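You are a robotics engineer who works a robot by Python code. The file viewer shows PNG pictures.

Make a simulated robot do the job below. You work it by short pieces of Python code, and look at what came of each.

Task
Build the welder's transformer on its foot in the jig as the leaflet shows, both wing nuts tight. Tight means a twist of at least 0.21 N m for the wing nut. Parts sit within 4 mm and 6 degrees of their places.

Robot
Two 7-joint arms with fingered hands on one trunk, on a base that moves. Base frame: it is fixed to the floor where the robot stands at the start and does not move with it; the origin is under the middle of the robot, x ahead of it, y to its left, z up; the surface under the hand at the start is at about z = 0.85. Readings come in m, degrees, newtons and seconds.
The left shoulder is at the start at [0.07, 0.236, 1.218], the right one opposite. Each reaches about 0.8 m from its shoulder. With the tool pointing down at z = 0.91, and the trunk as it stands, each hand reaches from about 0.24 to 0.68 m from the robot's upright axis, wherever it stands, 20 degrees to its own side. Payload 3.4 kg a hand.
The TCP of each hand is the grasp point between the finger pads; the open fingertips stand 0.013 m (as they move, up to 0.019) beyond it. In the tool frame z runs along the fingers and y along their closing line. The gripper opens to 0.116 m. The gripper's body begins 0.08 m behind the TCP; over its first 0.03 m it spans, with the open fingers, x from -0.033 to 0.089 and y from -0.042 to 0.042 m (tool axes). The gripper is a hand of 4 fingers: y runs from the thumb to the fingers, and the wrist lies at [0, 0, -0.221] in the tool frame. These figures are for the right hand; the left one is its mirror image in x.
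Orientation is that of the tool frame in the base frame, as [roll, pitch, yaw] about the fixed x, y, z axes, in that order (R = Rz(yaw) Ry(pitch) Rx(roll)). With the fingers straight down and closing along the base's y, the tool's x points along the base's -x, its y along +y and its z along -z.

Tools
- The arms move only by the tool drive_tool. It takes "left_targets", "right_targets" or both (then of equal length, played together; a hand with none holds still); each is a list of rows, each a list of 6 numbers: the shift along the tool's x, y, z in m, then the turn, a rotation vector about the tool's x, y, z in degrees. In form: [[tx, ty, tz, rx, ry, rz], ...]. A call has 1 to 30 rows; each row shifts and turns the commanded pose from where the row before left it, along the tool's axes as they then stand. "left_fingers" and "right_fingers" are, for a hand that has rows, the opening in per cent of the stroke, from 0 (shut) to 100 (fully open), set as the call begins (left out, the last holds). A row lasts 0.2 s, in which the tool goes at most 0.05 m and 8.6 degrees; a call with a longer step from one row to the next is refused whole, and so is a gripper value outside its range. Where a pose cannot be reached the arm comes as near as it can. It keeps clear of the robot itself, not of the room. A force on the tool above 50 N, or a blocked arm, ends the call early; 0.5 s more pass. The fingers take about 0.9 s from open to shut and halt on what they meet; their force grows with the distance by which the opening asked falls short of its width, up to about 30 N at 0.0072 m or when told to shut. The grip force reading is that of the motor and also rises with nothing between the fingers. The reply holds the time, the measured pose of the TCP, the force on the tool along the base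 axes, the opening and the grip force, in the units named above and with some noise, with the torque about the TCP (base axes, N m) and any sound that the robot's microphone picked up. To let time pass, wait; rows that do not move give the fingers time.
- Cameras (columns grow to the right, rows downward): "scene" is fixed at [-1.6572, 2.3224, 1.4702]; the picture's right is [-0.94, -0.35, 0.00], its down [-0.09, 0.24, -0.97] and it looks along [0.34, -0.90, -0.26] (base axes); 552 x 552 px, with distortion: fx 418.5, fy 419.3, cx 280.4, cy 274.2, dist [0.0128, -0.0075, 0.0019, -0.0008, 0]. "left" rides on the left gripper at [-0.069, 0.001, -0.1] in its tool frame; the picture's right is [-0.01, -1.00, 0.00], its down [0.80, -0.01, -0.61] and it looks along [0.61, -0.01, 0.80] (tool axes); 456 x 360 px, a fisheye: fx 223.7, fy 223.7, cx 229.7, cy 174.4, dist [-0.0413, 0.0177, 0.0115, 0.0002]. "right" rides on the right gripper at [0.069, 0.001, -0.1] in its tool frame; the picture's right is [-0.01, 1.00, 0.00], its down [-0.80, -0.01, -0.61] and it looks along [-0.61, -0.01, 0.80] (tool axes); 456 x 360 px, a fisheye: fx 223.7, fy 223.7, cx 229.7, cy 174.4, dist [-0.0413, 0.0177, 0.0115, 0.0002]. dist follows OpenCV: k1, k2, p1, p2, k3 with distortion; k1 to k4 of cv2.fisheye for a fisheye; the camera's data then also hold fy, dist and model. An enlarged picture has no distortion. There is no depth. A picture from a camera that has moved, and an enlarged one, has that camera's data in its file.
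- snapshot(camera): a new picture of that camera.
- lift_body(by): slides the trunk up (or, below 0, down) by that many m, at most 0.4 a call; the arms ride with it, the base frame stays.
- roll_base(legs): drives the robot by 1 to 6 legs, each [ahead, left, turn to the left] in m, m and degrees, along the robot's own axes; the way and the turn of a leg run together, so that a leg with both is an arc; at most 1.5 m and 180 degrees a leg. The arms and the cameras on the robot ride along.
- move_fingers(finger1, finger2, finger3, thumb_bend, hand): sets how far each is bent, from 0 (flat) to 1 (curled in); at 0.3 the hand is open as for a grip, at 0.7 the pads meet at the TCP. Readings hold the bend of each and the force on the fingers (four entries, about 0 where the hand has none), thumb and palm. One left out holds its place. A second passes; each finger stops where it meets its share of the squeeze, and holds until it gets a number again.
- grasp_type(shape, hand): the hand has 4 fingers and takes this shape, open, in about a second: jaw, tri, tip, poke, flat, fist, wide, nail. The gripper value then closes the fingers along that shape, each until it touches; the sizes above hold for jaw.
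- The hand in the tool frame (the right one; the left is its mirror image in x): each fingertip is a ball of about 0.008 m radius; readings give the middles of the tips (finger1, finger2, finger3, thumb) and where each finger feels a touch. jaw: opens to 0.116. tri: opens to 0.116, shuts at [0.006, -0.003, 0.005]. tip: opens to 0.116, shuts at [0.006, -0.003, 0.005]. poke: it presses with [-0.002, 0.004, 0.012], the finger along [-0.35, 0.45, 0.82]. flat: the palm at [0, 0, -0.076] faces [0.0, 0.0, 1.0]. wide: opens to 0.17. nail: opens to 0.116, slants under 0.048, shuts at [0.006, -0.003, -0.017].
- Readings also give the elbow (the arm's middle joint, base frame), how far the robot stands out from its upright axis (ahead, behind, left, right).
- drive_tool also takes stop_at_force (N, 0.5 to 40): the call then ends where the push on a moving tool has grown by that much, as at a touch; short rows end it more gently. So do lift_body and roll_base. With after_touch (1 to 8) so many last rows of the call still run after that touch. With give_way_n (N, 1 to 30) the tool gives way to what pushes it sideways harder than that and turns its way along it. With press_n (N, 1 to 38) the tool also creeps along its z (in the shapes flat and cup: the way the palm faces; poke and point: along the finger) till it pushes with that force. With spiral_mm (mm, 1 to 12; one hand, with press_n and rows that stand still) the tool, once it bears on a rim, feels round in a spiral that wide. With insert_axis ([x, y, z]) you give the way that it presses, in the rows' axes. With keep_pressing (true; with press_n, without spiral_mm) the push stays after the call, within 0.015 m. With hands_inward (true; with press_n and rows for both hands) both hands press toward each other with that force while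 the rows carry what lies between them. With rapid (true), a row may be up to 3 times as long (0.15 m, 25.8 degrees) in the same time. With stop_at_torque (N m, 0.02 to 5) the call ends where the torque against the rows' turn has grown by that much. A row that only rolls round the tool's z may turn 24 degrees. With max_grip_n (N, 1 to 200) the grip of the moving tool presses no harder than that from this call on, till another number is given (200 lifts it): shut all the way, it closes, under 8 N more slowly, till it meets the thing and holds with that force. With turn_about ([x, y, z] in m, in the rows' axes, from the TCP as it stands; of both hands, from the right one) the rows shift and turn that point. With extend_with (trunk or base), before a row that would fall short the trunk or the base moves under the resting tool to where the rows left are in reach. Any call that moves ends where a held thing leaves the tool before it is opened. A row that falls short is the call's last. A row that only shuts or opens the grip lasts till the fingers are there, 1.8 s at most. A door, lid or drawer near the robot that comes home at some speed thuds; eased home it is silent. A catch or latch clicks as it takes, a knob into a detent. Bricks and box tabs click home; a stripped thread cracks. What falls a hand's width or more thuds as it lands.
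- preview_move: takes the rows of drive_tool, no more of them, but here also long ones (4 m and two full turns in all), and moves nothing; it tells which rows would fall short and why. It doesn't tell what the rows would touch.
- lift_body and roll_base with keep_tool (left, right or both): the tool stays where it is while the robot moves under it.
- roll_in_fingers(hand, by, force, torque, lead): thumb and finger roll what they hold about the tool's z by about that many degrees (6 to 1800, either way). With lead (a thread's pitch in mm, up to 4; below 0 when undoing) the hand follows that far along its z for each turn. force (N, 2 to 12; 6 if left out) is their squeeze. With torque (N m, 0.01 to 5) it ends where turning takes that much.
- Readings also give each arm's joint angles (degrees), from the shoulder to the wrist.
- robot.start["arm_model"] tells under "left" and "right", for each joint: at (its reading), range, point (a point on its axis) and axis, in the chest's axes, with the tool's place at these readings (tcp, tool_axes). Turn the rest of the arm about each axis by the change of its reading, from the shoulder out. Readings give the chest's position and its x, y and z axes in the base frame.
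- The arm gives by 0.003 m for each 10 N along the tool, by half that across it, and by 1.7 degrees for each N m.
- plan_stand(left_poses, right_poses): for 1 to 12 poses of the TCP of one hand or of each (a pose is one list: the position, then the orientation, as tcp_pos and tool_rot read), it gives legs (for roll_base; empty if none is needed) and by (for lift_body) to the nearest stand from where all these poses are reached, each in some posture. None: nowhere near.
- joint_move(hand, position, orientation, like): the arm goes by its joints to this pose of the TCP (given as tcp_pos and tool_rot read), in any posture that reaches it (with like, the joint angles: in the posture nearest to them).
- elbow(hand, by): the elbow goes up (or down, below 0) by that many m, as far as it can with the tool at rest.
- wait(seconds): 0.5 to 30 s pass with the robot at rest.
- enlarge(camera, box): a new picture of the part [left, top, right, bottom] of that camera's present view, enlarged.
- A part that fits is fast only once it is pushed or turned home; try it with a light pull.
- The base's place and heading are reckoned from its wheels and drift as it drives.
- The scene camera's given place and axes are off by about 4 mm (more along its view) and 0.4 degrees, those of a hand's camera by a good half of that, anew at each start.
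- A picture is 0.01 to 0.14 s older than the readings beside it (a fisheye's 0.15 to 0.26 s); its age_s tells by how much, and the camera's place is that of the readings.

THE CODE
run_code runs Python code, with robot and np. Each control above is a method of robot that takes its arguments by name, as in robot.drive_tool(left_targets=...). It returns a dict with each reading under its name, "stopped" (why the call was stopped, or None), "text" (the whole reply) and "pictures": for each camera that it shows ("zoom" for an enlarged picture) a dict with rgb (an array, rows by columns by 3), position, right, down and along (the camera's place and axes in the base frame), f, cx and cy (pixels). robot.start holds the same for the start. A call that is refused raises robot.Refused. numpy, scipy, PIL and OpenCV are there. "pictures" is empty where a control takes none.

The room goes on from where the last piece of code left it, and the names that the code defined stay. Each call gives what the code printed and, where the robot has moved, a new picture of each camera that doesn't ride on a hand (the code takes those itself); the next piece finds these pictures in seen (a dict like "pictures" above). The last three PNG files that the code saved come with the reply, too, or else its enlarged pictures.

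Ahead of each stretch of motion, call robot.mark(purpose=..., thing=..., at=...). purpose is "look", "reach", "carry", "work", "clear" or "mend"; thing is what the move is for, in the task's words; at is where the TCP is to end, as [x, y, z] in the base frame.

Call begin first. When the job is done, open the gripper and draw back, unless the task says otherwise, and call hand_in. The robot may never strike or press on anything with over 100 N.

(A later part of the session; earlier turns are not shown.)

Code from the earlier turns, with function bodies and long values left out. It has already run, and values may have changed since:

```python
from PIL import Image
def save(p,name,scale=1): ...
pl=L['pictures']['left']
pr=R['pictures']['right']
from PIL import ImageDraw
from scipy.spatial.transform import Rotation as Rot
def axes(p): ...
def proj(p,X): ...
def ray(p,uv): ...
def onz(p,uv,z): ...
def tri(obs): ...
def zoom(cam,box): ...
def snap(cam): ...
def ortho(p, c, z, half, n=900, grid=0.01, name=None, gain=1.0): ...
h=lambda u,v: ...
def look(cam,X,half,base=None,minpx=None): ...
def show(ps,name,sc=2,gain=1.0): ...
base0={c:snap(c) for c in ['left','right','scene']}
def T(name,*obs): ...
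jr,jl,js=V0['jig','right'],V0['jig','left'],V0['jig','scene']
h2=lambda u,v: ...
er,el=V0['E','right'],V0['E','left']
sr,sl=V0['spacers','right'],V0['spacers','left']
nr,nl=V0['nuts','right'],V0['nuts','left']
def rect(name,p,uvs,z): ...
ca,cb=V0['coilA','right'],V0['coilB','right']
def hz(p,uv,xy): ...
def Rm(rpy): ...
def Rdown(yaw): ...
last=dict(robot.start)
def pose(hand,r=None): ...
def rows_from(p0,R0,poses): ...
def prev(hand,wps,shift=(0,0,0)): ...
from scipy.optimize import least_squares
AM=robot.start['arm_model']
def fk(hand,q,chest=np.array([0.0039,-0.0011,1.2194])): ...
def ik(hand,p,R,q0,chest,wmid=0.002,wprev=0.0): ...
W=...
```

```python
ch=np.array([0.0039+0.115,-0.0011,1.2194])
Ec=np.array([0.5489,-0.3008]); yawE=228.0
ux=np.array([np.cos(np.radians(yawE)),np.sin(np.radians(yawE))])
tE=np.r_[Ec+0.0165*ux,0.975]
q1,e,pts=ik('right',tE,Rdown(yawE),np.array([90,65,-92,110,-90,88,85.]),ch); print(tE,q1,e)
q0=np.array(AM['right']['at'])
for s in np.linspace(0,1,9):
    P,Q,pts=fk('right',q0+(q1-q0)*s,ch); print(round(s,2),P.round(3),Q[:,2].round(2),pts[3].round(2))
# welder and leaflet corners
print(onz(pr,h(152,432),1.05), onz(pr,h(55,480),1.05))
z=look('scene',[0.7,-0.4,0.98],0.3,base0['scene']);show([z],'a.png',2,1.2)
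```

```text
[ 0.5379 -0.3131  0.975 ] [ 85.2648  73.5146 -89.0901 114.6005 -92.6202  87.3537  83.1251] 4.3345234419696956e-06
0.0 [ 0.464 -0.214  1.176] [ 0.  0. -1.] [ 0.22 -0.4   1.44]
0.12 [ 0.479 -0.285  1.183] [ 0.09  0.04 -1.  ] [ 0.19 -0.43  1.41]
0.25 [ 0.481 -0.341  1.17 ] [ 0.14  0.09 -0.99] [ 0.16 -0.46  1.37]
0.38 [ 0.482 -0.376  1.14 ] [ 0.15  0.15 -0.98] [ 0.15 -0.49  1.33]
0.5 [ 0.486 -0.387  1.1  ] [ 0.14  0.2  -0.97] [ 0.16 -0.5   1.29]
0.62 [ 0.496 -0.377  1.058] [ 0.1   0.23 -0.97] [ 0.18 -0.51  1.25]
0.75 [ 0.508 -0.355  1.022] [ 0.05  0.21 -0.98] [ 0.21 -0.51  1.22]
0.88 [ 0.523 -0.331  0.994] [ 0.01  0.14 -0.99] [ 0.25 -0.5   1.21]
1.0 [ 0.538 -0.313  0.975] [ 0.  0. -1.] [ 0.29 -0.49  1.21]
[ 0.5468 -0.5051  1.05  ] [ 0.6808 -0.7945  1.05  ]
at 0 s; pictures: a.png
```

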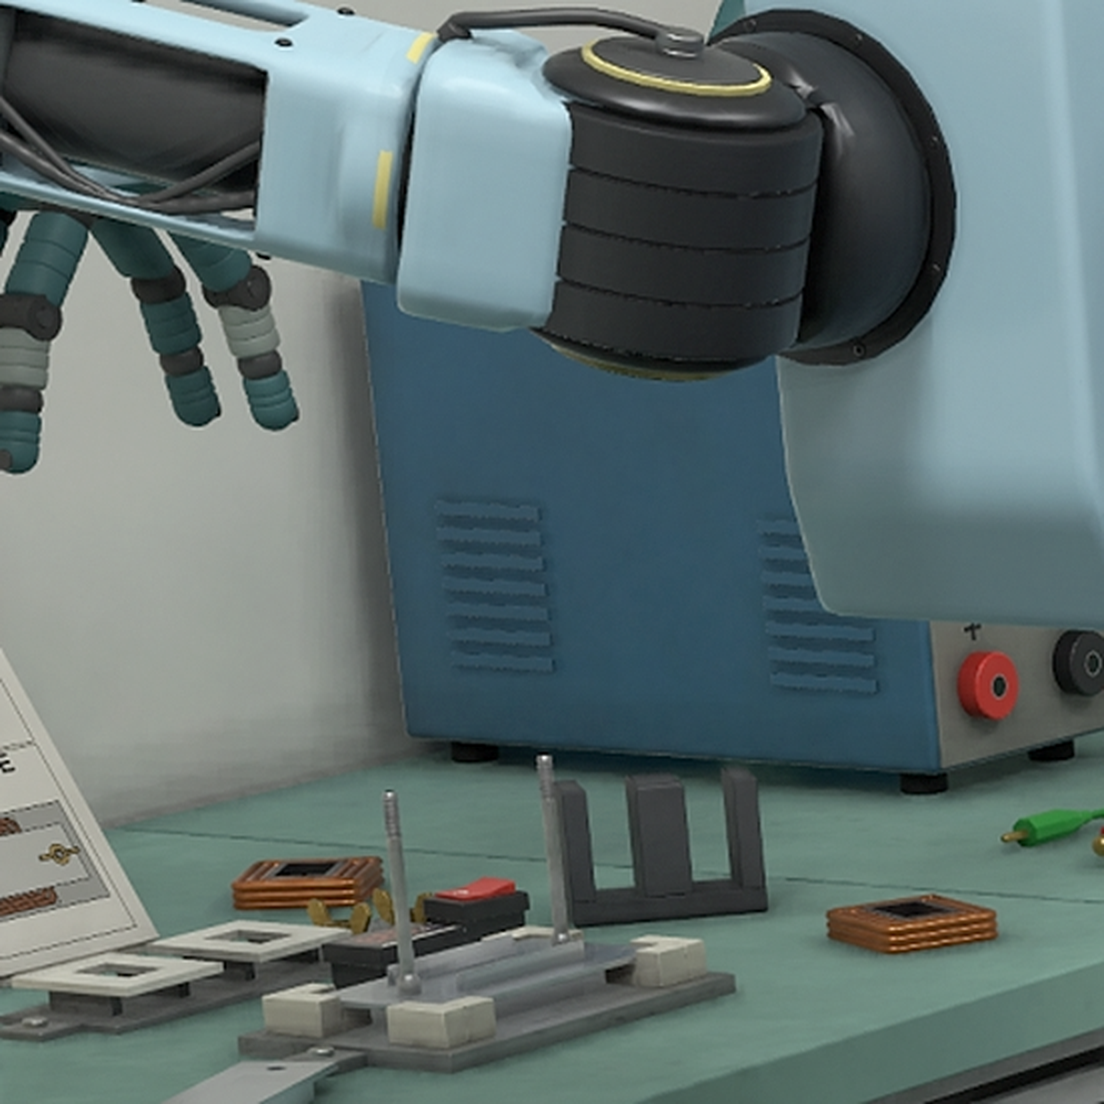

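```python
LOG=[]
def rep(r,hand=None):
    global last
    last=r; LOG.append({k:v for k,v in r.items() if k!='pictures'})
    print('t',r.get('t'),'stopped',r.get('stopped'))
    for hd in ([hand] if hand else ['left','right']):
        print(hd,r[hd+'_tcp_pos'],r[hd+'_tool_rot'],'F',r[hd+'_wrist_force'],'T',r[hd+'_wrist_torque'],'w',r[hd+'_grip_width'],'gf',r[hd+'_grip_force'],'ff',r[hd+'_finger forces'])
        print('  q',r[hd+'_joint angles'],'tips',r[hd+'_fingertips'])
    known=('left_','right_','t:','trunk travel','robot x','stands out','chest')
    for ln in r['text'].split('\n'):
        if not ln.startswith(known): print('  >',ln)
    return r
robot.mark(purpose='reach',thing='E core of the transformer',at=[float(v) for v in tE])
r=rep(robot.roll_base(legs=[[0.115,0,0]])); print(r['robot x, y, heading'],r['chest position'])
r1=r
P1={c:snap(c) for c in ['left','right']}
V1={}
V1['jig']=look('right',[0.461,-0.087,0.89],0.085,P1['right'])
V1['rack']=look('right',[0.616,-0.13,0.865],0.10,P1['right'])
V1['E']=look('right',[0.549,-0.30,0.88],0.06,P1['right'])
V1['coilB']=look('right',[0.723,-0.279,0.86],0.05,P1['right'])
V1['Ljig']=look('left',[0.461,-0.087,0.89],0.085,P1['left'])
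if not r['stopped']:
    r=rep(robot.joint_move(hand='right',position=[float(v) for v in tE],orientation=[180,0,yawE-360],like=[float(v) for v in q1]))
P2={c:snap(c) for c in ['left','right']}
show([P1['right'],P1['left']],'a.png',2);show([P2['right']],'b.png',2)
```

```text
t 1.8 stopped None
left [0.5844, 0.0755, 1.1112] [179.9, -0.2, -179.9] F [0.5, -0.1, -0.2] T [-0.03, -0.01, 0.02] w 0.1158 gf 0.1 ff [0.0, 0.0, 0.0, 0.0, 0.0, 0.0]
  q [104.5, 27.8, -87.6, 92.1, -76.7, 98.6, -24.3] tips [[-0.0194, 0.066, 0.0059], [0.0194, 0.0664, 0.0041], [0.0185, -0.0664, 0.0049], [-0.019, -0.0661, 0.0048]]
right [0.4676, -0.2151, 1.1722] [179.9, -0.2, -180.0] F [-0.1, -0.1, -0.6] T [0.0, 0.0, 0.03] w 0.116 gf 0.1 ff [0.1, 0.1, 0.0, 0.0, 0.0, 0.0]
  q [-3.5, 141.0, 27.5, 122.0, -36.7, 77.7, 130.7] tips [[0.0189, 0.0658, 0.0045], [-0.0191, 0.0665, 0.005], [-0.0185, -0.0653, 0.005], [0.0182, -0.066, 0.0053]]
[0.1123, 0.0009, 0.0] [0.1186, -0.0004, 1.2183]
t 5.6 stopped None
left [0.5823, 0.0757, 1.1138] [179.9, 0.0, -180.0] F [-0.4, 0.1, 0.0] T [0.0, 0.01, -0.04] w 0.1158 gf 0.0 ff [0.1, 0.0, 0.0, 0.0, 0.1, 0.0]
  q [103.9, 28.0, -87.6, 92.6, -77.3, 98.2, -24.1] tips [[-0.0194, 0.066, 0.0059], [0.0194, 0.0664, 0.0041], [0.0185, -0.0664, 0.0049], [-0.019, -0.0661, 0.0048]]
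right [0.5376, -0.313, 0.9758] [179.8, 0.1, -131.9] F [0.2, 0.7, -0.5] T [0.03, 0.02, -0.02] w 0.116 gf 0.0 ff [0.0, 0.0, 0.1, 0.0, 0.1, 0.0]
  q [81.5, 73.6, -85.2, 114.8, -93.5, 87.7, 82.9] tips [[0.0189, 0.0658, 0.0045], [-0.0191, 0.0665, 0.005], [-0.0185, -0.0653, 0.005], [0.0182, -0.066, 0.0053]]
at 6 s; pictures: scene, a.png, b.png
```

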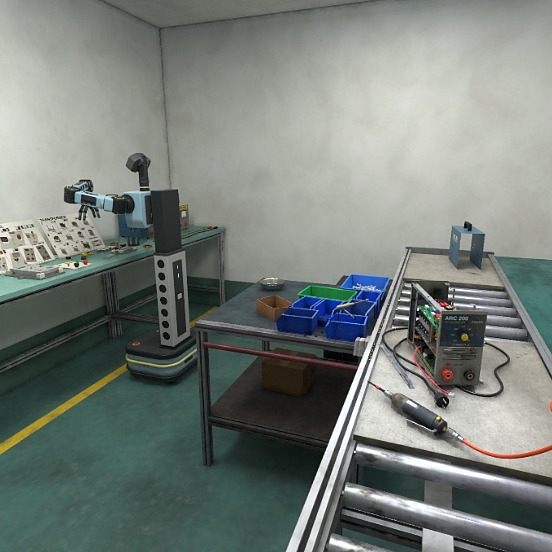

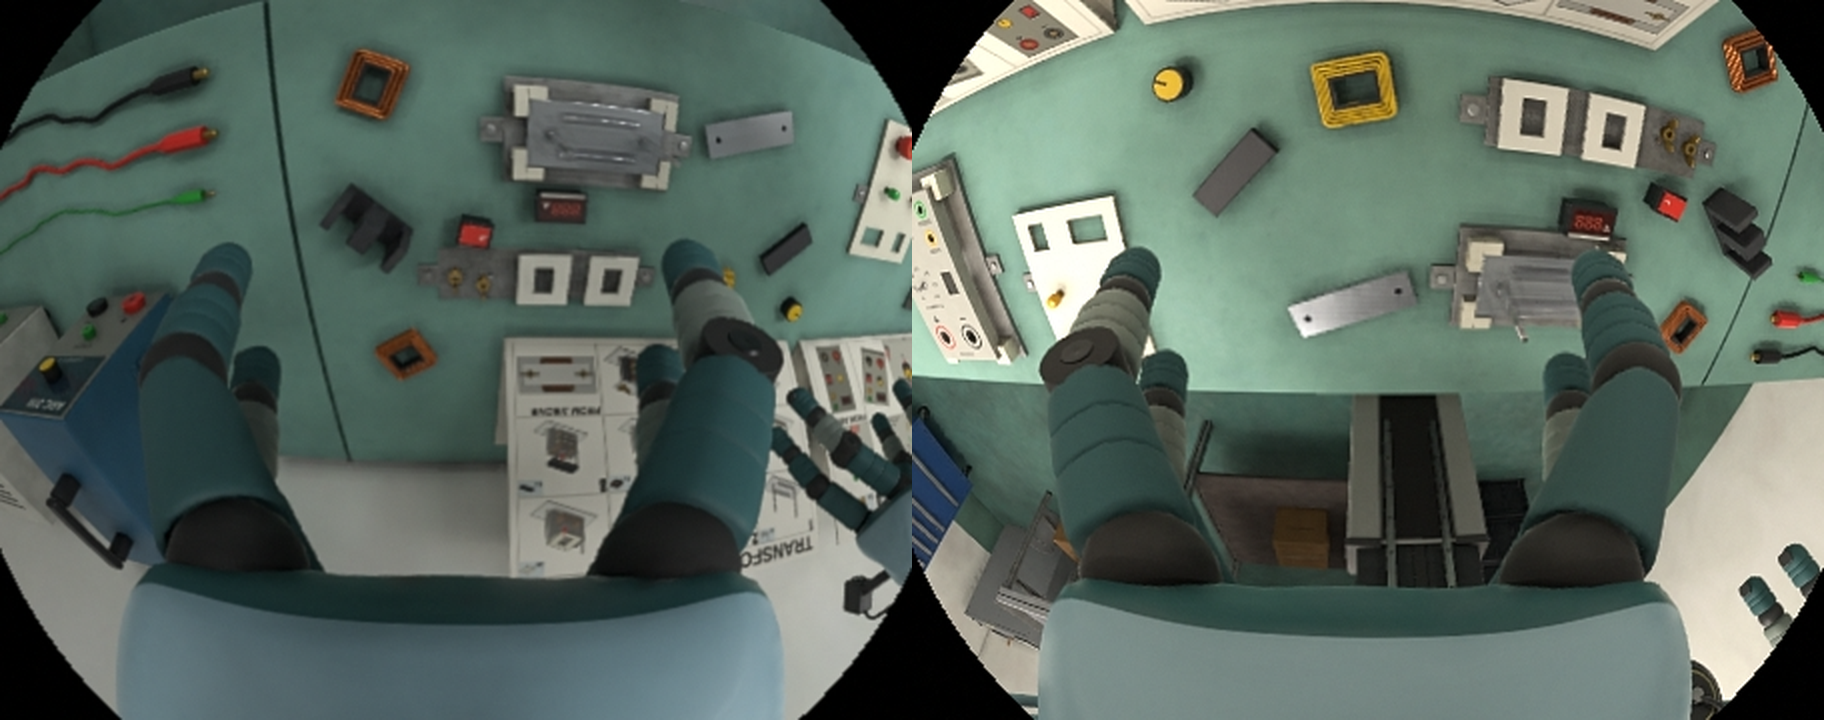

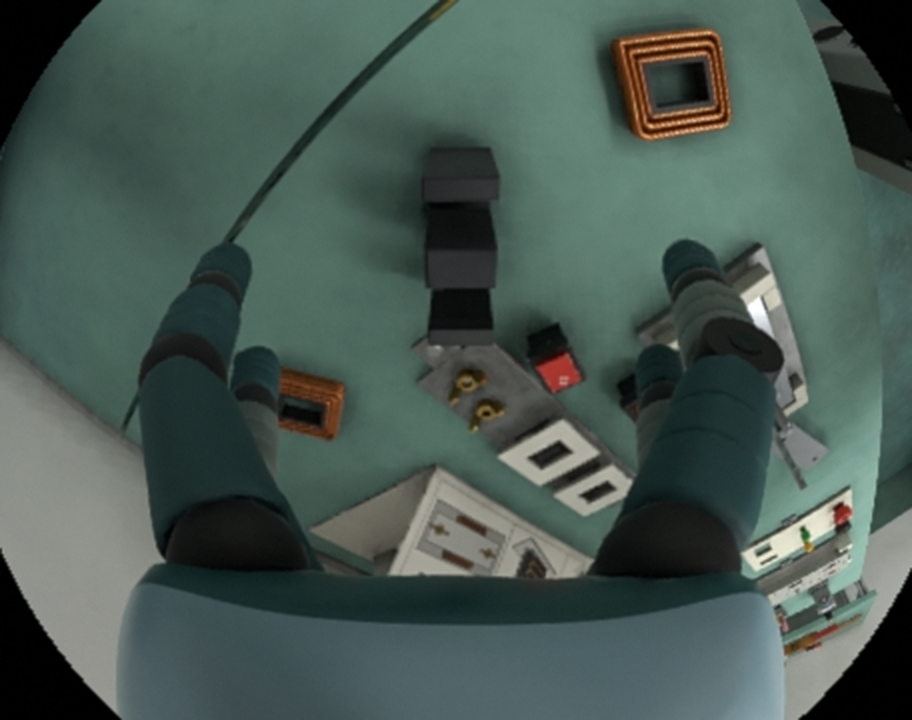

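```python
def mount(p,hand,r=None):
    t,R=pose(hand,r); return R.T@(p['position']-t), axes(p)@R
for p,hd,rr in [(pr,'right',robot.start),(P1['right'],'right',r1),(P2['right'],'right',r),(pl,'left',robot.start),(P1['left'],'left',r1),(P2['left'],'left',r)]:
    a,b=mount(p,hd,rr); print(hd,a,b.ravel())
V2={}
V2['E']=look('right',[0.549,-0.30,0.89],0.05,P2['right'])
V2['rack']=look('right',[0.616,-0.17,0.865],0.08,P2['right'])
V2['coilA']=look('right',[0.414,-0.292,0.86],0.04,P2['right'])
V2['tipL']=zoom('right',[85,110,165,200]);V2['tipR']=zoom('right',[295,110,375,200])
def wire(p,segs,name=None,sc=2,gain=1.4,col=(255,0,0),I=None):
    if I is None:
        im=np.asarray(p['rgb']); im=(255*(im/255.)**(1/gain)).astype('uint8')
        I=Image.fromarray(im).resize((int(im.shape[1]*sc),int(im.shape[0]*sc)),Image.LANCZOS)
    D=ImageDraw.Draw(I)
    for a,b in segs:
        uv=(proj(p,np.linspace(a,b,6))+.5)*sc-.5
        D.line([tuple(x) for x in uv],fill=col,width=1)
    if name: I.save(name)
    return I
def circ(c,r,n=(0,0,1),k=24):
    n=np.array(n,float);n/=np.linalg.norm(n);a=np.cross(n,[1,0,0] if abs(n[0])<.9 else [0,1,0]);a/=np.linalg.norm(a);b=np.cross(n,a)
    P=[np.array(c)+r*(np.cos(t)*a+np.sin(t)*b) for t in np.linspace(0,2*np.pi,k+1)]
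    return list(zip(P[:-1],P[1:]))
t,R=pose('right'); segs=[]
for tip in r['right_fingertips']:
    c=t+R@np.array(tip); segs+=circ(c,0.008,c-P2['right']['position'])
A=wire(V2['tipL'],segs);B=wire(V2['tipR'],segs)
show([np.array(A),np.array(B)],'a.png',1)
show([V2['E']],'b.png',2,1.7)
```

```text
right [ 0.068   0.     -0.1009] [-0.0082  1.     -0.0016 -0.7951 -0.0074 -0.6064 -0.6064 -0.0037  0.7952]
right [ 0.0696 -0.0009 -0.1003] [-0.0098  1.      0.0007 -0.7955 -0.0074 -0.6059 -0.6058 -0.0065  0.7956]
right [ 0.0695  0.     -0.0962] [-0.0099  1.      0.0008 -0.7939 -0.0074 -0.608  -0.608  -0.0066  0.7939]
left [-0.0702  0.0001 -0.0998] [-0.01   -0.9999 -0.0009  0.7969 -0.0074 -0.6041  0.604  -0.0067  0.7969]
left [-0.0703  0.002  -0.1002] [-0.0087 -1.     -0.0005  0.7939 -0.0066 -0.6081  0.608  -0.0057  0.7939]
left [-0.0691  0.0005 -0.0988] [-0.0083 -1.      0.0003  0.793  -0.0068 -0.6091  0.6091 -0.0048  0.7931]
at 6 s; pictures: a.png, b.png
```

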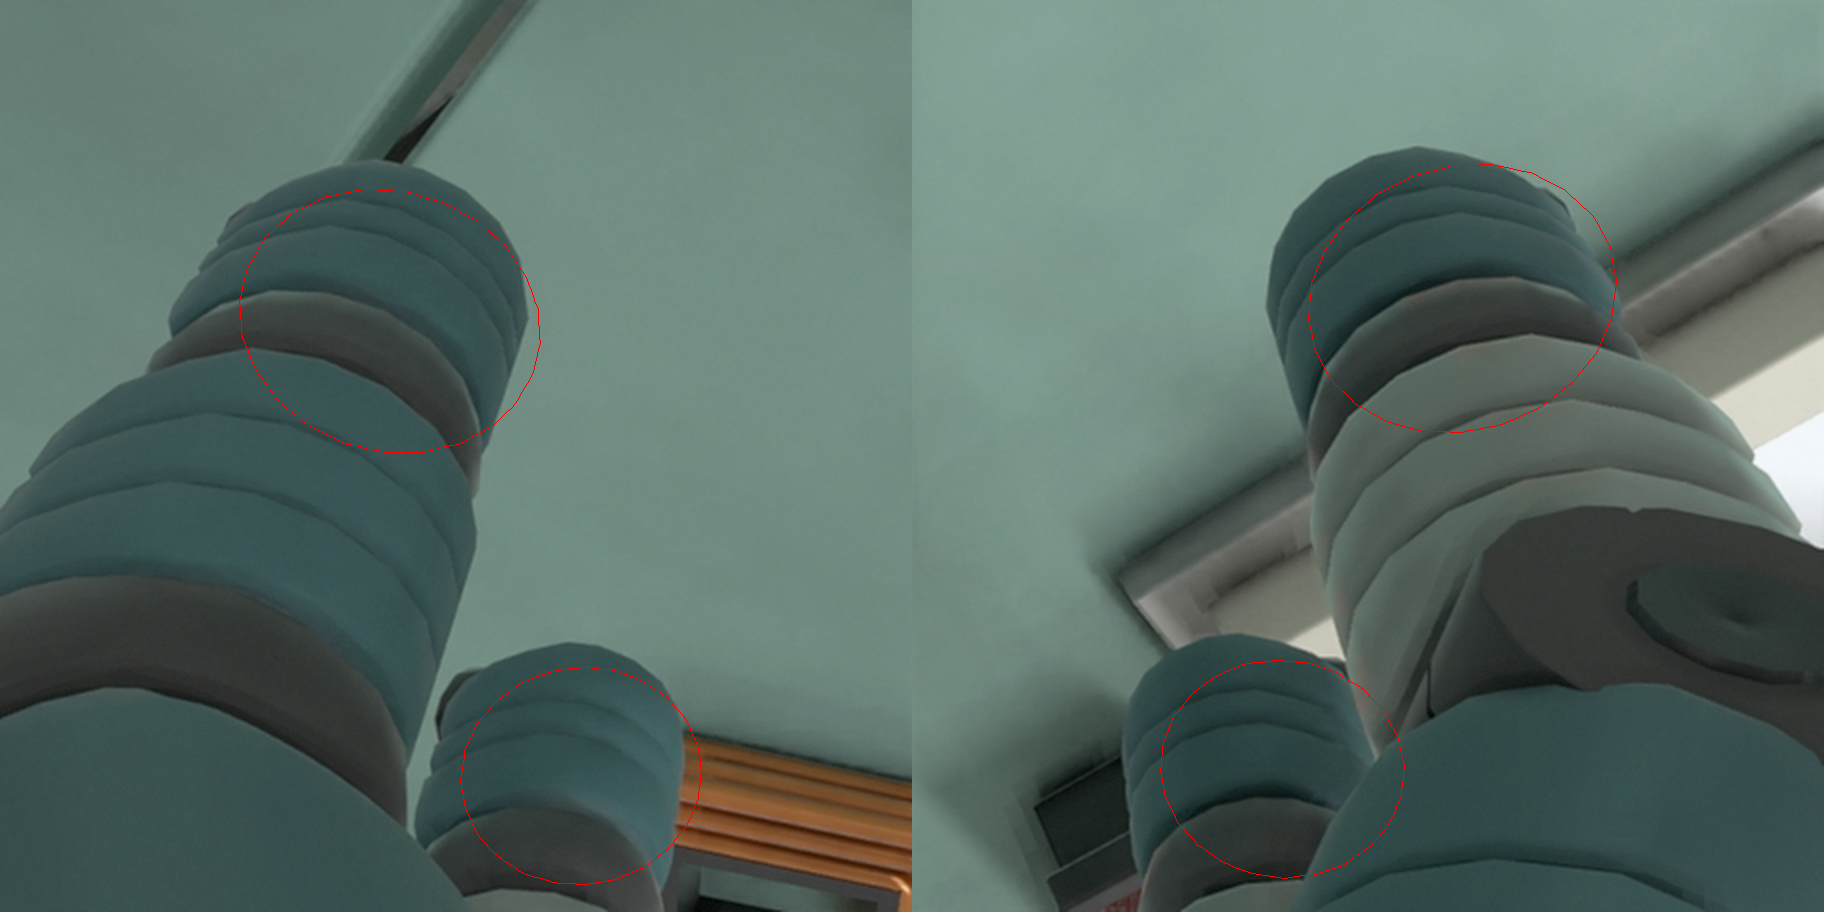

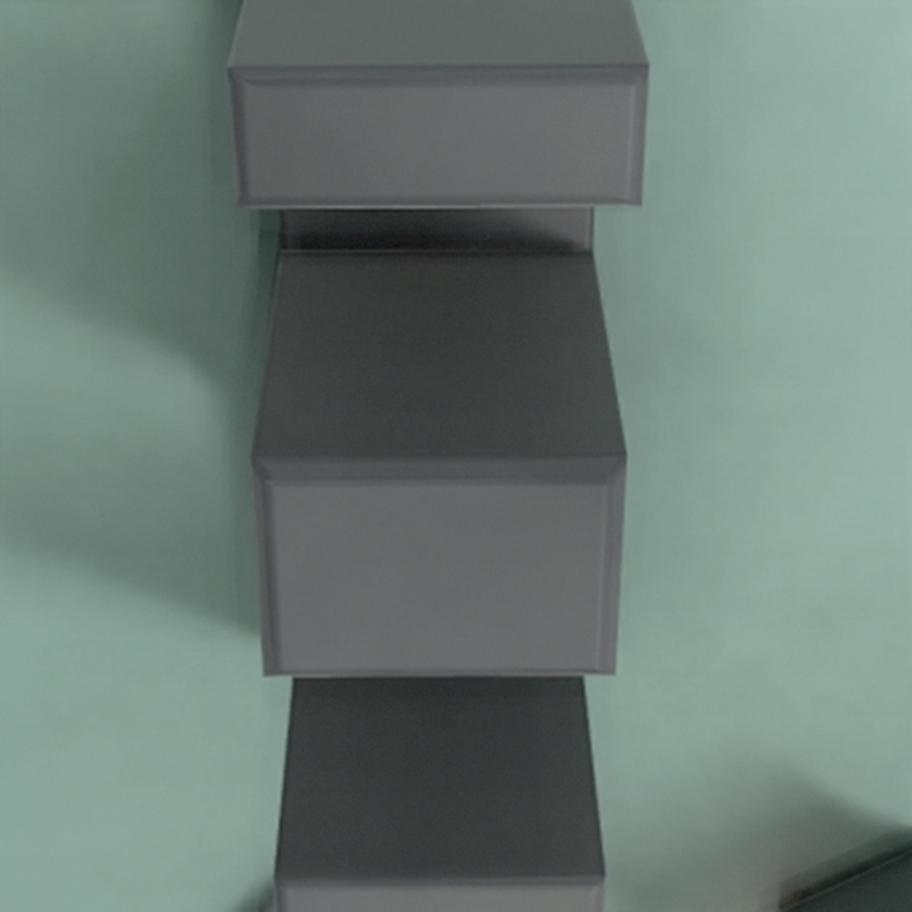

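```python
def fkr(hand,r):
    A=np.array(r['chest axes']).T; P,Q,_=fk(hand,np.array(r[hand+'_joint angles']),np.zeros(3)); return np.array(r['chest position'])+A@P, A@Q
for rr in (robot.start,r1,r):
    for hd in ('left','right'): print(hd,fkr(hd,rr)[0],rr[hd+'_tcp_pos'],rr['chest position'],rr['chest axes'][2])
print(P2['right']['position'],V2['E']['position'],snap('right')['position'])
for i in range(2):
    w=robot.wait(seconds=0.5); p=snap('right'); print(w['t'],w['right_tcp_pos'],w['right_tool_rot'],p['position'],p['along'],fkr('right',w)[0],mount(p,'right',w)[0],w['chest position'],w['left_tcp_pos'],snap('left')['position'])
last=w
```

```text
left [0.4662 0.0767 1.1154] [0.4666, 0.078, 1.1133] [0.0039, -0.0011, 1.2194] [0.0024, -0.0004, 1.0]
right [ 0.3493 -0.2141  1.1751] [0.3503, -0.2146, 1.1716] [0.0039, -0.0011, 1.2194] [0.0024, -0.0004, 1.0]
left [0.5814 0.0774 1.113 ] [0.5844, 0.0755, 1.1112] [0.1186, -0.0004, 1.2183] [0.0041, -0.0004, 1.0]
right [ 0.4641 -0.2137  1.1737] [0.4676, -0.2151, 1.1722] [0.1186, -0.0004, 1.2183] [0.0041, -0.0004, 1.0]
left [0.581  0.0762 1.1148] [0.5823, 0.0757, 1.1138] [0.118, -0.0016, 1.2239] [0.0027, -0.0009, 1.0]
right [ 0.5363 -0.3128  0.9765] [0.5376, -0.313, 0.9758] [0.118, -0.0016, 1.2239] [0.0027, -0.0009, 1.0]
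[ 0.4913 -0.3651  1.0719] [ 0.4913 -0.3651  1.0719] [ 0.4913 -0.3651  1.0719]
6.1 [0.5374, -0.3129, 0.9758] [179.8, 0.1, -131.9] [ 0.4912 -0.365   1.072 ] [ 0.4097  0.4511 -0.7929] [ 0.5363 -0.3128  0.9765] [ 0.0695 -0.0001 -0.0963] [0.118, -0.0016, 1.2239] [0.5823, 0.0756, 1.1138] [0.6514 0.076  1.2126]
6.6 [0.5374, -0.3129, 0.9758] [179.8, 0.1, -131.9] [ 0.4912 -0.365   1.072 ] [ 0.4096  0.4512 -0.7929] [ 0.5363 -0.3128  0.9765] [ 0.0695 -0.0001 -0.0963] [0.118, -0.0016, 1.2239] [0.5823, 0.0756, 1.1138] [0.6514 0.076  1.2126]
at 7 s; pictures: scene
```

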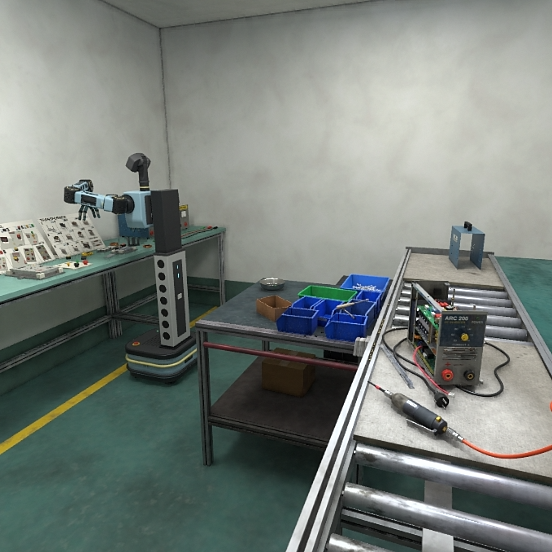

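```python
def Rz(a): return Rot.from_euler('z',a,degrees=True).as_matrix()
def fitpose(obs,c0,yaw0,free='xyzw',prior=None,verbose=True):
    # obs: (picture, model point, uv); free: x y z w(yaw) r p(tilts about model x,y)
    idx={'x':0,'y':1,'z':2,'w':3,'r':4,'p':5}; fr=[idx[k] for k in free]
    x0=np.array(list(c0)+[yaw0,0,0],float)
    def full(v):
        x=x0.copy(); x[fr]+=v*np.array([1e-3,1e-3,1e-3,1,1,1])[fr]; return x
    def RR(x): return Rz(x[3])@Rot.from_rotvec(np.radians([x[4],x[5],0])).as_matrix()
    def f(v):
        x=full(v); R=RR(x); out=[]
        for p,M,uv in obs:
            X=x[:3]+R@np.array(M,float); out+=list(1000*np.cross(X-p['position'],ray(p,uv)))
        if prior:
            for k,s in prior.items(): out.append(0.15*v[free.index(k)]/s)
        return np.array(out)
    s=least_squares(f,np.zeros(len(fr)))
    x=full(s.x); res=np.linalg.norm(s.fun[:3*len(obs)].reshape(-1,3),axis=1)
    if verbose: print('pose',x[:3],'yaw %.2f tilt %.2f %.2f'%tuple(x[3:]),'res mm',res.round(2))
    return x[:3],RR(x)
mm=lambda *a:np.array(a,float)/1000
pe=V2['E']
# E frame: x toward the camera (tool x), z up, so y = -tool y = picture left
obs=[(pe,mm(40,15,59),h(228,67)),(pe,mm(40,-15,59),h(649,63)),(pe,mm(30,15,59),h(238,207)),(pe,mm(30,-15,59),h(642,205)),
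(pe,mm(10,15,59),h(251,457)),(pe,mm(10,-15,59),h(627,454)),(pe,mm(-10,15,59),h(263,676)),(pe,mm(-10,-15,59),h(616,675)),
(pe,mm(-30,15,59),h(274,879)),(pe,mm(-30,-15,59),h(605,877)),(pe,mm(10,15,10),h(279,251)),(pe,mm(10,-15,10),h(593,251))]
cE,RE=fitpose(obs,[0.549,-0.3008,0.85],228)
fitpose(obs,[0.549,-0.3008,0.85],228,'xyzwrp')
t,R=pose('right'); print('E top centre in tool',R.T@(cE+[0,0,0.06]-t))
show([V2['rack'],V2['coilA']],'a.png',2,1.3)
show([V1['jig'],V1['rack']],'b.png',2,1.3)
```

```text
pose [ 0.5481 -0.3013  0.8475] yaw 227.72 tilt 0.00 0.00 res mm [0.03 0.18 0.17 0.11 0.31 0.43 0.43 0.38 0.4  0.36 0.58 0.68]
pose [ 0.5488 -0.3006  0.8472] yaw 227.71 tilt 0.04 0.92 res mm [0.22 0.06 0.16 0.14 0.13 0.24 0.36 0.31 0.3  0.27 0.26 0.27]
E top centre in tool [-0.0157 -0.0005  0.0683]
at 7 s; pictures: a.png, b.png
```

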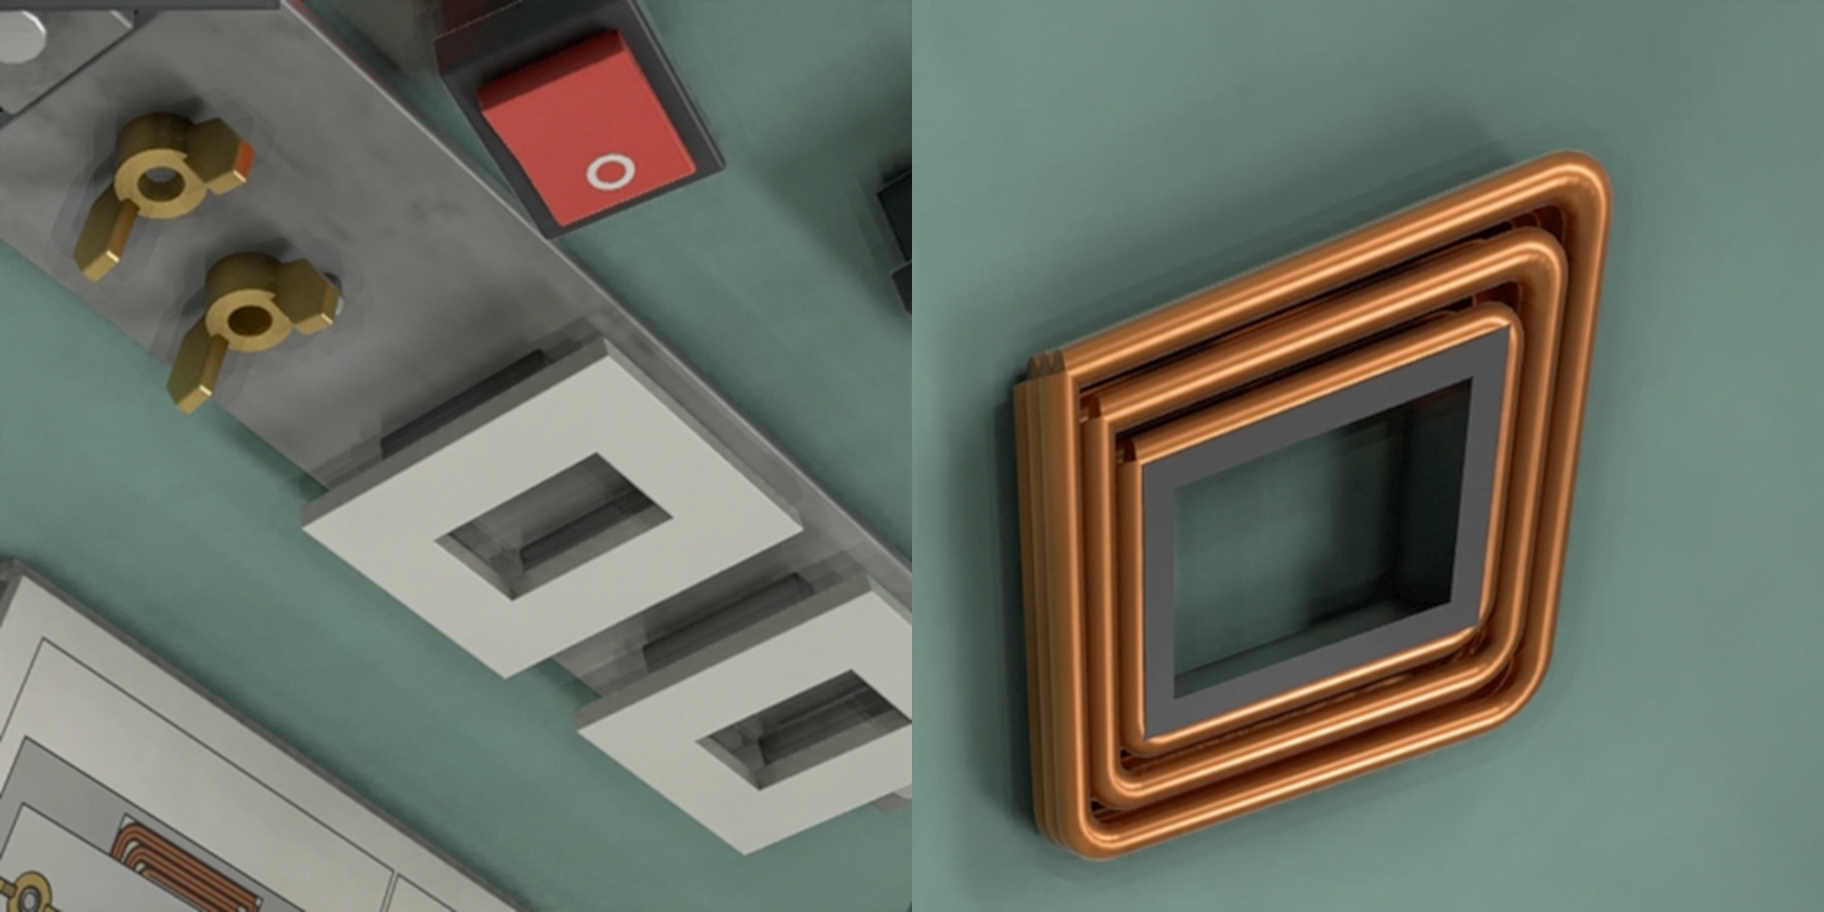

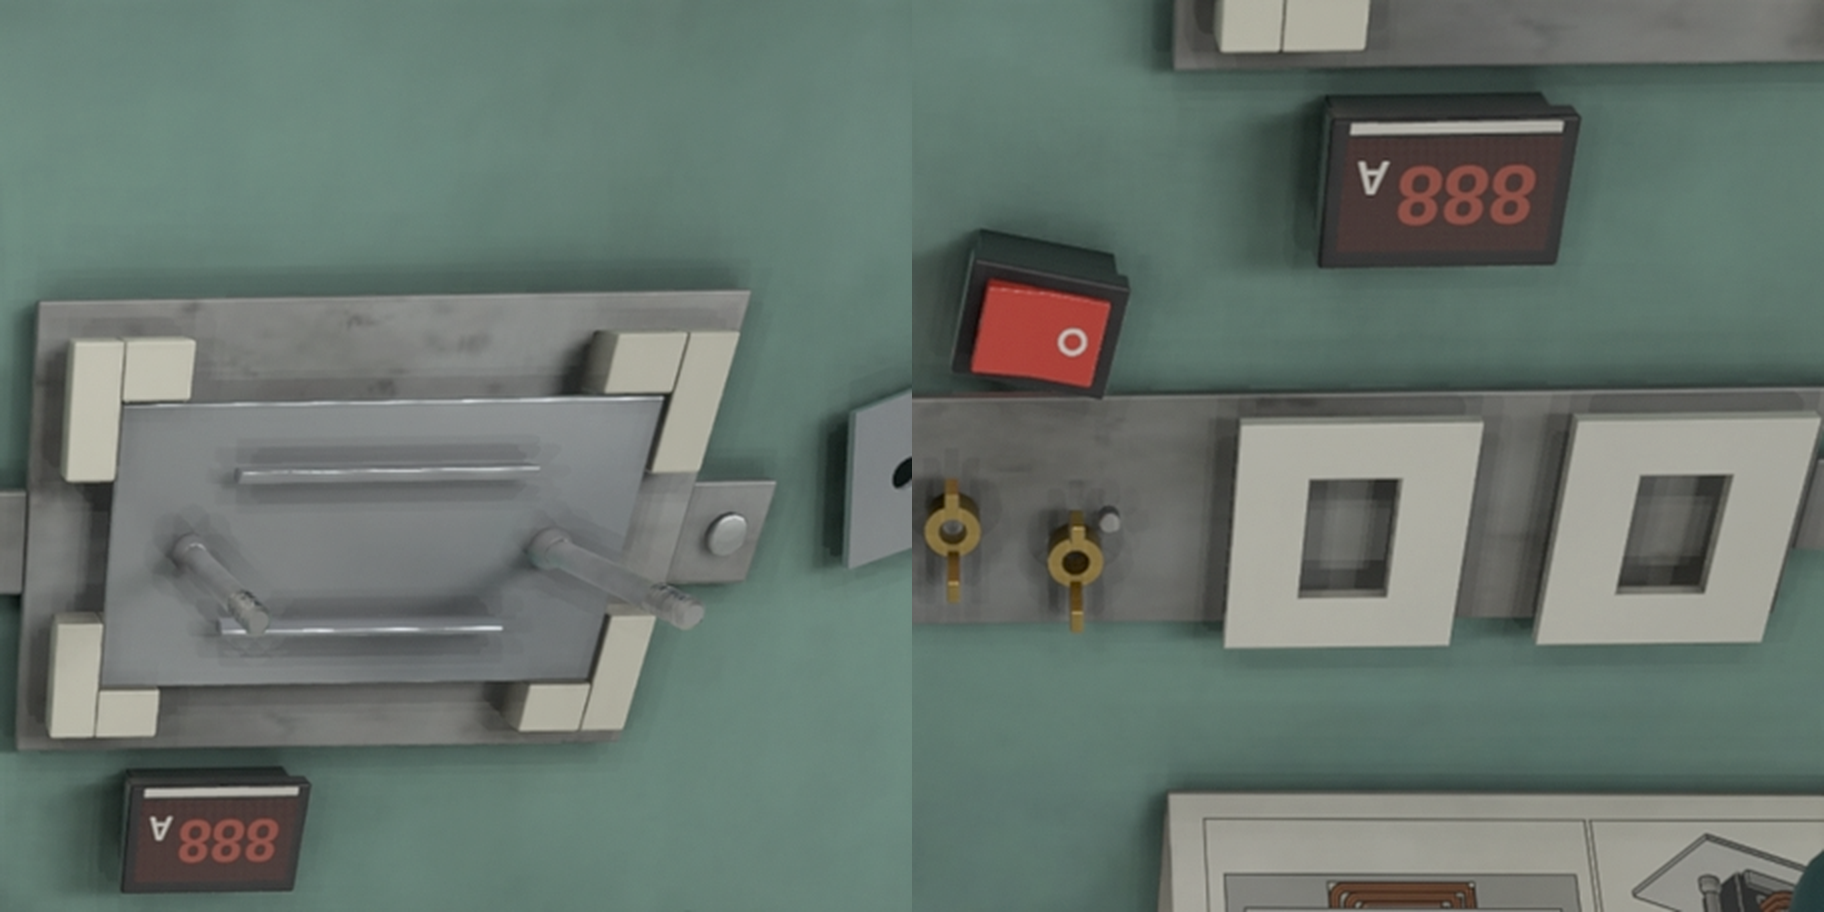

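```python
OB=[] # (view, picture, point name, uv)
def add(view,p,d,f=h):
    for k,uv in d.items(): OB.append((view,p,k,f(*uv)))
add('R0',jr,{'studA':(231,664),'studB':(767,659),'f--':(72,313),'f-+':(757,305),'f+-':(51,612),'f++':(678,607),'jb-+':(867,173),'blk--':(158,310),'blk-+':(680,302),'blk++':(593,666),'blk+-':(121,671),'blk-+o':(805,386),'blk--o':(62,395)})
add('L0',jl,{'studA':(724,637),'studB':(265,638),'f--':(541,667),'f-+':(45,665),'f+-':(654,390),'f++':(93,387),'jb++':(8,281),'jb+-':(746,282),'blk++':(174,322),'blk+-':(611,327)})
add('R1',V1['jig'],{'studA':(255,622),'studB':(690,614),'f--':(122,406),'f-+':(665,397),'f+-':(103,685),'f++':(589,680),'jb-+':(750,291),'jb--':(39,302),'jb+-':(16,750),'blk--':(190,399),'blk-+':(604,393),'blk++':(518,731),'blk+-':(155,735),'blk-+o':(695,471),'blk--o':(114,480)})
add('R0',sr,{'s1a':(151,417),'s1b':(292,415),'s1c':(137,573),'s1d':(273,571),'s1A':(48,346),'s1B':(412,343),'s1C':(27,638),'s1D':(368,635),'s2a':(650,412),'s2b':(791,410),'s2c':(617,568),'s2d':(754,567),'s2A':(553,340),'s2C':(500,634),'s2D':(842,631)})
add('L0',sl,{'s1a':(1601,367),'s1b':(1487,366),'s1c':(1699,103),'s1d':(1577,102),'s1A':(1648,468),'s1B':(1366,467),'s2a':(1198,365),'s2b':(1085,364),'s2c':(1262,100),'s2d':(1139,99),'s2A':(1259,466),'s2B':(978,465)},h2)
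add('R1',V1['rack'],{'s1a':(1310,479),'s1b':(1402,478),'s1c':(1298,598),'s1d':(1388,597),'s1A':(1241,424),'s1B':(1483,422),'s1C':(1225,648),'s1D':(1450,645),'s2a':(1639,475),'s2b':(1733,474),'s2c':(1616,594),'s2d':(1706,593),'s2A':(1575,420),'s2B':(1821,417),'s2C':(1537,644),'s2D':(1762,641),'nut1':(953,531),'nut2':(1076,562),'pin':(1110,522),'jb+-':(1174,70),'blk+-':(1366,49)},h2)
add('R2',V2['rack'],{'s1a':(597,452),'s1b':(672,518),'s1c':(435,541),'s1d':(512,601),'s1A':(609,356),'s1B':(803,529),'s1C':(302,529),'s1D':(506,678),'s2a':(851,670),'s2c':(696,742),'s2d':(759,791),'s2A':(871,592),'s2C':(577,731),'s2D':(744,855),'nut1':(160,184),'nut2':(250,320)})
add('R0',nr,{'nut1':(366,451),'nut2':(552,491),'pin':(603,435),'rk--':(246,265),'rk+-':(260,561)})
add('L0',nl,{'nut1':(1162,737),'nut2':(1088,693),'pin':(1031,741),'rk--':(1118,877),'rk+-':(1269,593)},h2)
add('R0',ca,{'cA1':(400,273),'cA2':(566,346),'cA3':(488,584),'cA4':(320,515),'cA5':(374,231),'cA6':(603,330),'cA7':(505,620),'cA8':(283,530)})
add('R2',V2['coilA'],{'cA1':(1473,377),'cA2':(1450,602),'cA3':(1175,697),'cA4':(1174,487),'cA5':(1510,324),'cA6':(1478,625),'cA7':(1144,739),'cA8':(1141,463)},h2)
add('R2',pe,{'E1':(228,67),'E2':(649,63),'E3':(238,207),'E4':(642,205),'E5':(251,457),'E6':(627,454),'E7':(263,676),'E8':(616,675),'E9':(274,879),'E10':(605,877),'E12':(593,251)})
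add('R0',er,{'E1':(74,275),'E3':(137,317),'E5':(268,396),'E7':(389,471),'E9':(510,552),'E13':(567,588),'E14':(699,461),'E12':(445,72),'E15':(729,229),'E6':(401,263),'E8':(520,336)})
add('L0',el,{'E13':(1530,687),'E7':(1532,766),'E15':(1267,782)},h2)
def BA(OB,sp=0.002,sa=0.25,verbose=True):
    views=sorted({o[0] for o in OB}); from collections import defaultdict
    by=defaultdict(list)
    for o in OB: by[o[2]].append(o)
    names=[k for k in by if len({o[0] for o in by[k]})>=2]
    X0=np.array([tri([(o[1],o[3]) for o in by[k]])[0] for k in names])
    O=[o for o in OB if o[2] in names]
    vi=np.array([views.index(o[0]) for o in O]); pi=np.array([names.index(o[2]) for o in O])
    C=np.array([o[1]['position'] for o in O]); D=np.array([ray(o[1],o[3]) for o in O])
    nv=len(views)
    def f(x):
        v=x[:6*nv].reshape(nv,6); X=X0+x[6*nv:].reshape(-1,3)/1000
        Dd=Rot.from_rotvec(np.radians(v[vi,3:])).apply(D)
        res=1000*np.cross(X[pi]-C-v[vi,:3]/1000,Dd)/0.2
        return np.r_[res.ravel(),(v[:,:3]/(1000*sp)).ravel(),(v[:,3:]/sa).ravel()]
    s=least_squares(f,np.zeros(6*nv+X0.size),loss='soft_l1',f_scale=1.5)
    v=s.x[:6*nv].reshape(nv,6); X=X0+s.x[6*nv:].reshape(-1,3)/1000
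    res=np.linalg.norm(s.fun[:3*len(O)].reshape(-1,3),axis=1)*0.2
    if verbose:
        for k,vv in zip(views,v): print(k,vv.round(2))
        print('rms',np.sqrt((res**2).mean()),[(o[0],o[2],round(float(e),2)) for o,e in zip(O,res) if e>0.4])
    return dict(zip(names,X)),dict(zip(views,v))
LM,VC=BA(OB)
for k,v in LM.items(): print(k,(v*1000).round(1))
```

```text
L0 [ 2.01 -2.63 -0.43  0.2   0.07  0.01]
R0 [ 0.4   0.21  0.43 -0.05  0.25  0.  ]
R1 [-2.96  2.37  0.11 -0.06 -0.11  0.06]
R2 [ 0.04 -0.09 -0.11 -0.01 -0.2   0.16]
rms 0.1625723528557663 [('R0', 'blk++', 0.41), ('R2', 'E6', 0.53), ('R0', 'E6', 0.68)]
studA [ 461.1 -133.3  948.9]
studB [460.3 -42.8 949.6]
f-- [ 429.2 -153.   868.8]
f-+ [428.5 -23.2 869.8]
f+- [ 492.6 -152.1  869.1]
f++ [492.2 -22.3 869.9]
jb-+ [408.3  -3.1 856. ]
blk-- [ 427.7 -137.4  872. ]
blk-+ [427.4 -38.5 870.9]
blk++ [505.2 -37.6 870.6]
blk+- [ 505.4 -136.5  870. ]
blk-+o [443.8 -10.9 871.6]
blk--o [ 444.4 -153.9  871.5]
jb+- [ 513.2 -172.7  855. ]
s1a [ 600.9 -137.9  865.9]
s1b [ 600.9 -116.6  865.6]
s1c [ 632.2 -137.4  865.7]
s1d [ 632.1 -116.2  865.6]
s1A [ 587.4 -154.5  865.8]
s1B [ 587.3 -100.1  865.5]
s1C [ 645.8 -154.   865.8]
s1D [645.5 -99.5 865.6]
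s2a [600.6 -62.5 865.8]
s2b [600.4 -41.2 865.9]
s2c [631.8 -62.  865.8]
s2d [631.8 -40.7 865.6]
s2A [587.1 -79.3 865.7]
s2C [645.5 -78.5 865.6]
s2D [645.3 -24.  865.5]
s2B [586.7 -24.7 865.8]
nut1 [ 617.1 -219.6  859.5]
nut2 [ 625.5 -190.3  859.5]
pin [ 616.7 -182.3  856.1]
rk-- [ 587.5 -237.4  850.2]
rk+- [ 647.7 -237.2  850. ]
cA1 [ 394.3 -295.   860.4]
cA2 [ 402.9 -276.2  860.6]
cA3 [ 431.2 -288.9  860.5]
cA4 [ 422.6 -308.3  860.4]
cA5 [ 389.7 -297.2  860.5]
cA6 [ 401.1 -271.6  860.5]
cA7 [ 435.9 -287.2  860.3]
cA8 [ 424.4 -313.   860.5]
E1 [ 532.8 -341.   906.7]
E3 [ 539.1 -333.7  907.4]
E5 [ 553.  -318.7  906.1]
E6 [ 531.1 -298.4  906. ]
E7 [ 566.1 -304.1  906.2]
E8 [ 543.9 -283.9  905.9]
E9 [ 579.9 -288.8  906.8]
E12 [ 530.7 -298.7  859.9]
E13 [ 586.5 -281.6  906.7]
E15 [ 564.5 -261.5  849.5]
at 7 s; pictures: none, as the robot has not moved
```

```python
def orth(A):
    U,S,Vt=np.linalg.svd(np.array(A,float)); return U@Vt
MT={'right':[np.array([0.069,0.0,-0.1]),orth([[-0.0093,1,0],[-0.7948,-0.0074,-0.6068],[-0.6068,-0.0056,0.7948]])],
    'left':[np.array([-0.0695,0.0008,-0.1]),orth([[-0.009,-1,0],[0.7948,-0.0070,-0.6068],[0.6068,-0.0056,0.7948]])]}
def withpose(p,pos,A):
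    q=dict(p); q['position']=np.array(pos); q['right'],q['down'],q['along']=A; return q
def intool(p,hand): return withpose(p,*MT[hand])
def fitmount(hand,sil,tips):
    c0,A0=MT[hand]
    def f(x):
        c=c0+x[:3]/1000; A=A0@Rot.from_rotvec(np.radians(x[3:6])).as_matrix(); out=[]
        for p,i,uvs in sil:
            q=withpose(p,c,A)
            for uv in uvs: out.append((1000*np.linalg.norm(np.cross(tips[i]+x[7+3*i:10+3*i]/1000-c,ray(q,uv)))-8-x[6])/0.15)
        return np.r_[out,x[:3]/2,x[3:6]/0.25,x[6]/0.3,x[7:]/0.3]
    s=least_squares(f,np.zeros(19)); x=s.x; print(x.round(2),np.sqrt(np.mean(s.fun[:-19]**2))*.15)
    return [c0+x[:3]/1000,A0@Rot.from_rotvec(np.radians(x[3:6])).as_matrix()]
silR=[(V2['tipL'],3,[h(*u) for u in [(378,159),(425,170),(470,197),(505,235),(521,270),(528,318),(330,166),(290,181)]]),
(V2['tipL'],2,[h(*u) for u in [(570,642),(610,650),(650,672),(675,700),(685,740),(525,648),(490,664)]]),
(V2['tipR'],0,[h2(*u) for u in [(1417,147),(1375,155),(1335,180),(1295,213),(1274,260),(1266,305),(1465,155),(1505,170)]]),
(V2['tipR'],1,[h2(*u) for u in [(1240,633),(1195,638),(1158,660),(1130,693),(1122,735),(1285,642)]])]
nomR=np.array([[0.019,0.066,0.005],[-0.019,0.066,0.005],[-0.019,-0.066,0.005],[0.019,-0.066,0.005]])
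a=fitmount('right',silR,np.array(r['right_fingertips']))
b=fitmount('right',silR,nomR)
print(a[0],b[0])
V2['LtipL']=zoom('left',[85,110,165,200]);V2['LtipR']=zoom('left',[295,110,375,200])
show([V2['LtipL'],V2['LtipR']],'a.png',2,1.4)
```

```text
[ 0.08  1.17  0.89  0.12  0.03  0.22 -0.05 -0.21  0.19 -0.17  0.15 -0.16  0.22 -0.04 -0.09 -0.13  0.09  0.04  0.06] 0.09761333707741157
[ 0.53  1.15  0.76  0.02  0.11  0.16 -0.04 -0.31  0.08 -0.16  0.22  0.06  0.14  0.32 -0.06  0.15 -0.24 -0.1  -0.15] 0.10051207884751215
[ 0.0691  0.0012 -0.0991] [ 0.0695  0.0012 -0.0992]
at 7 s; pictures: a.png
```

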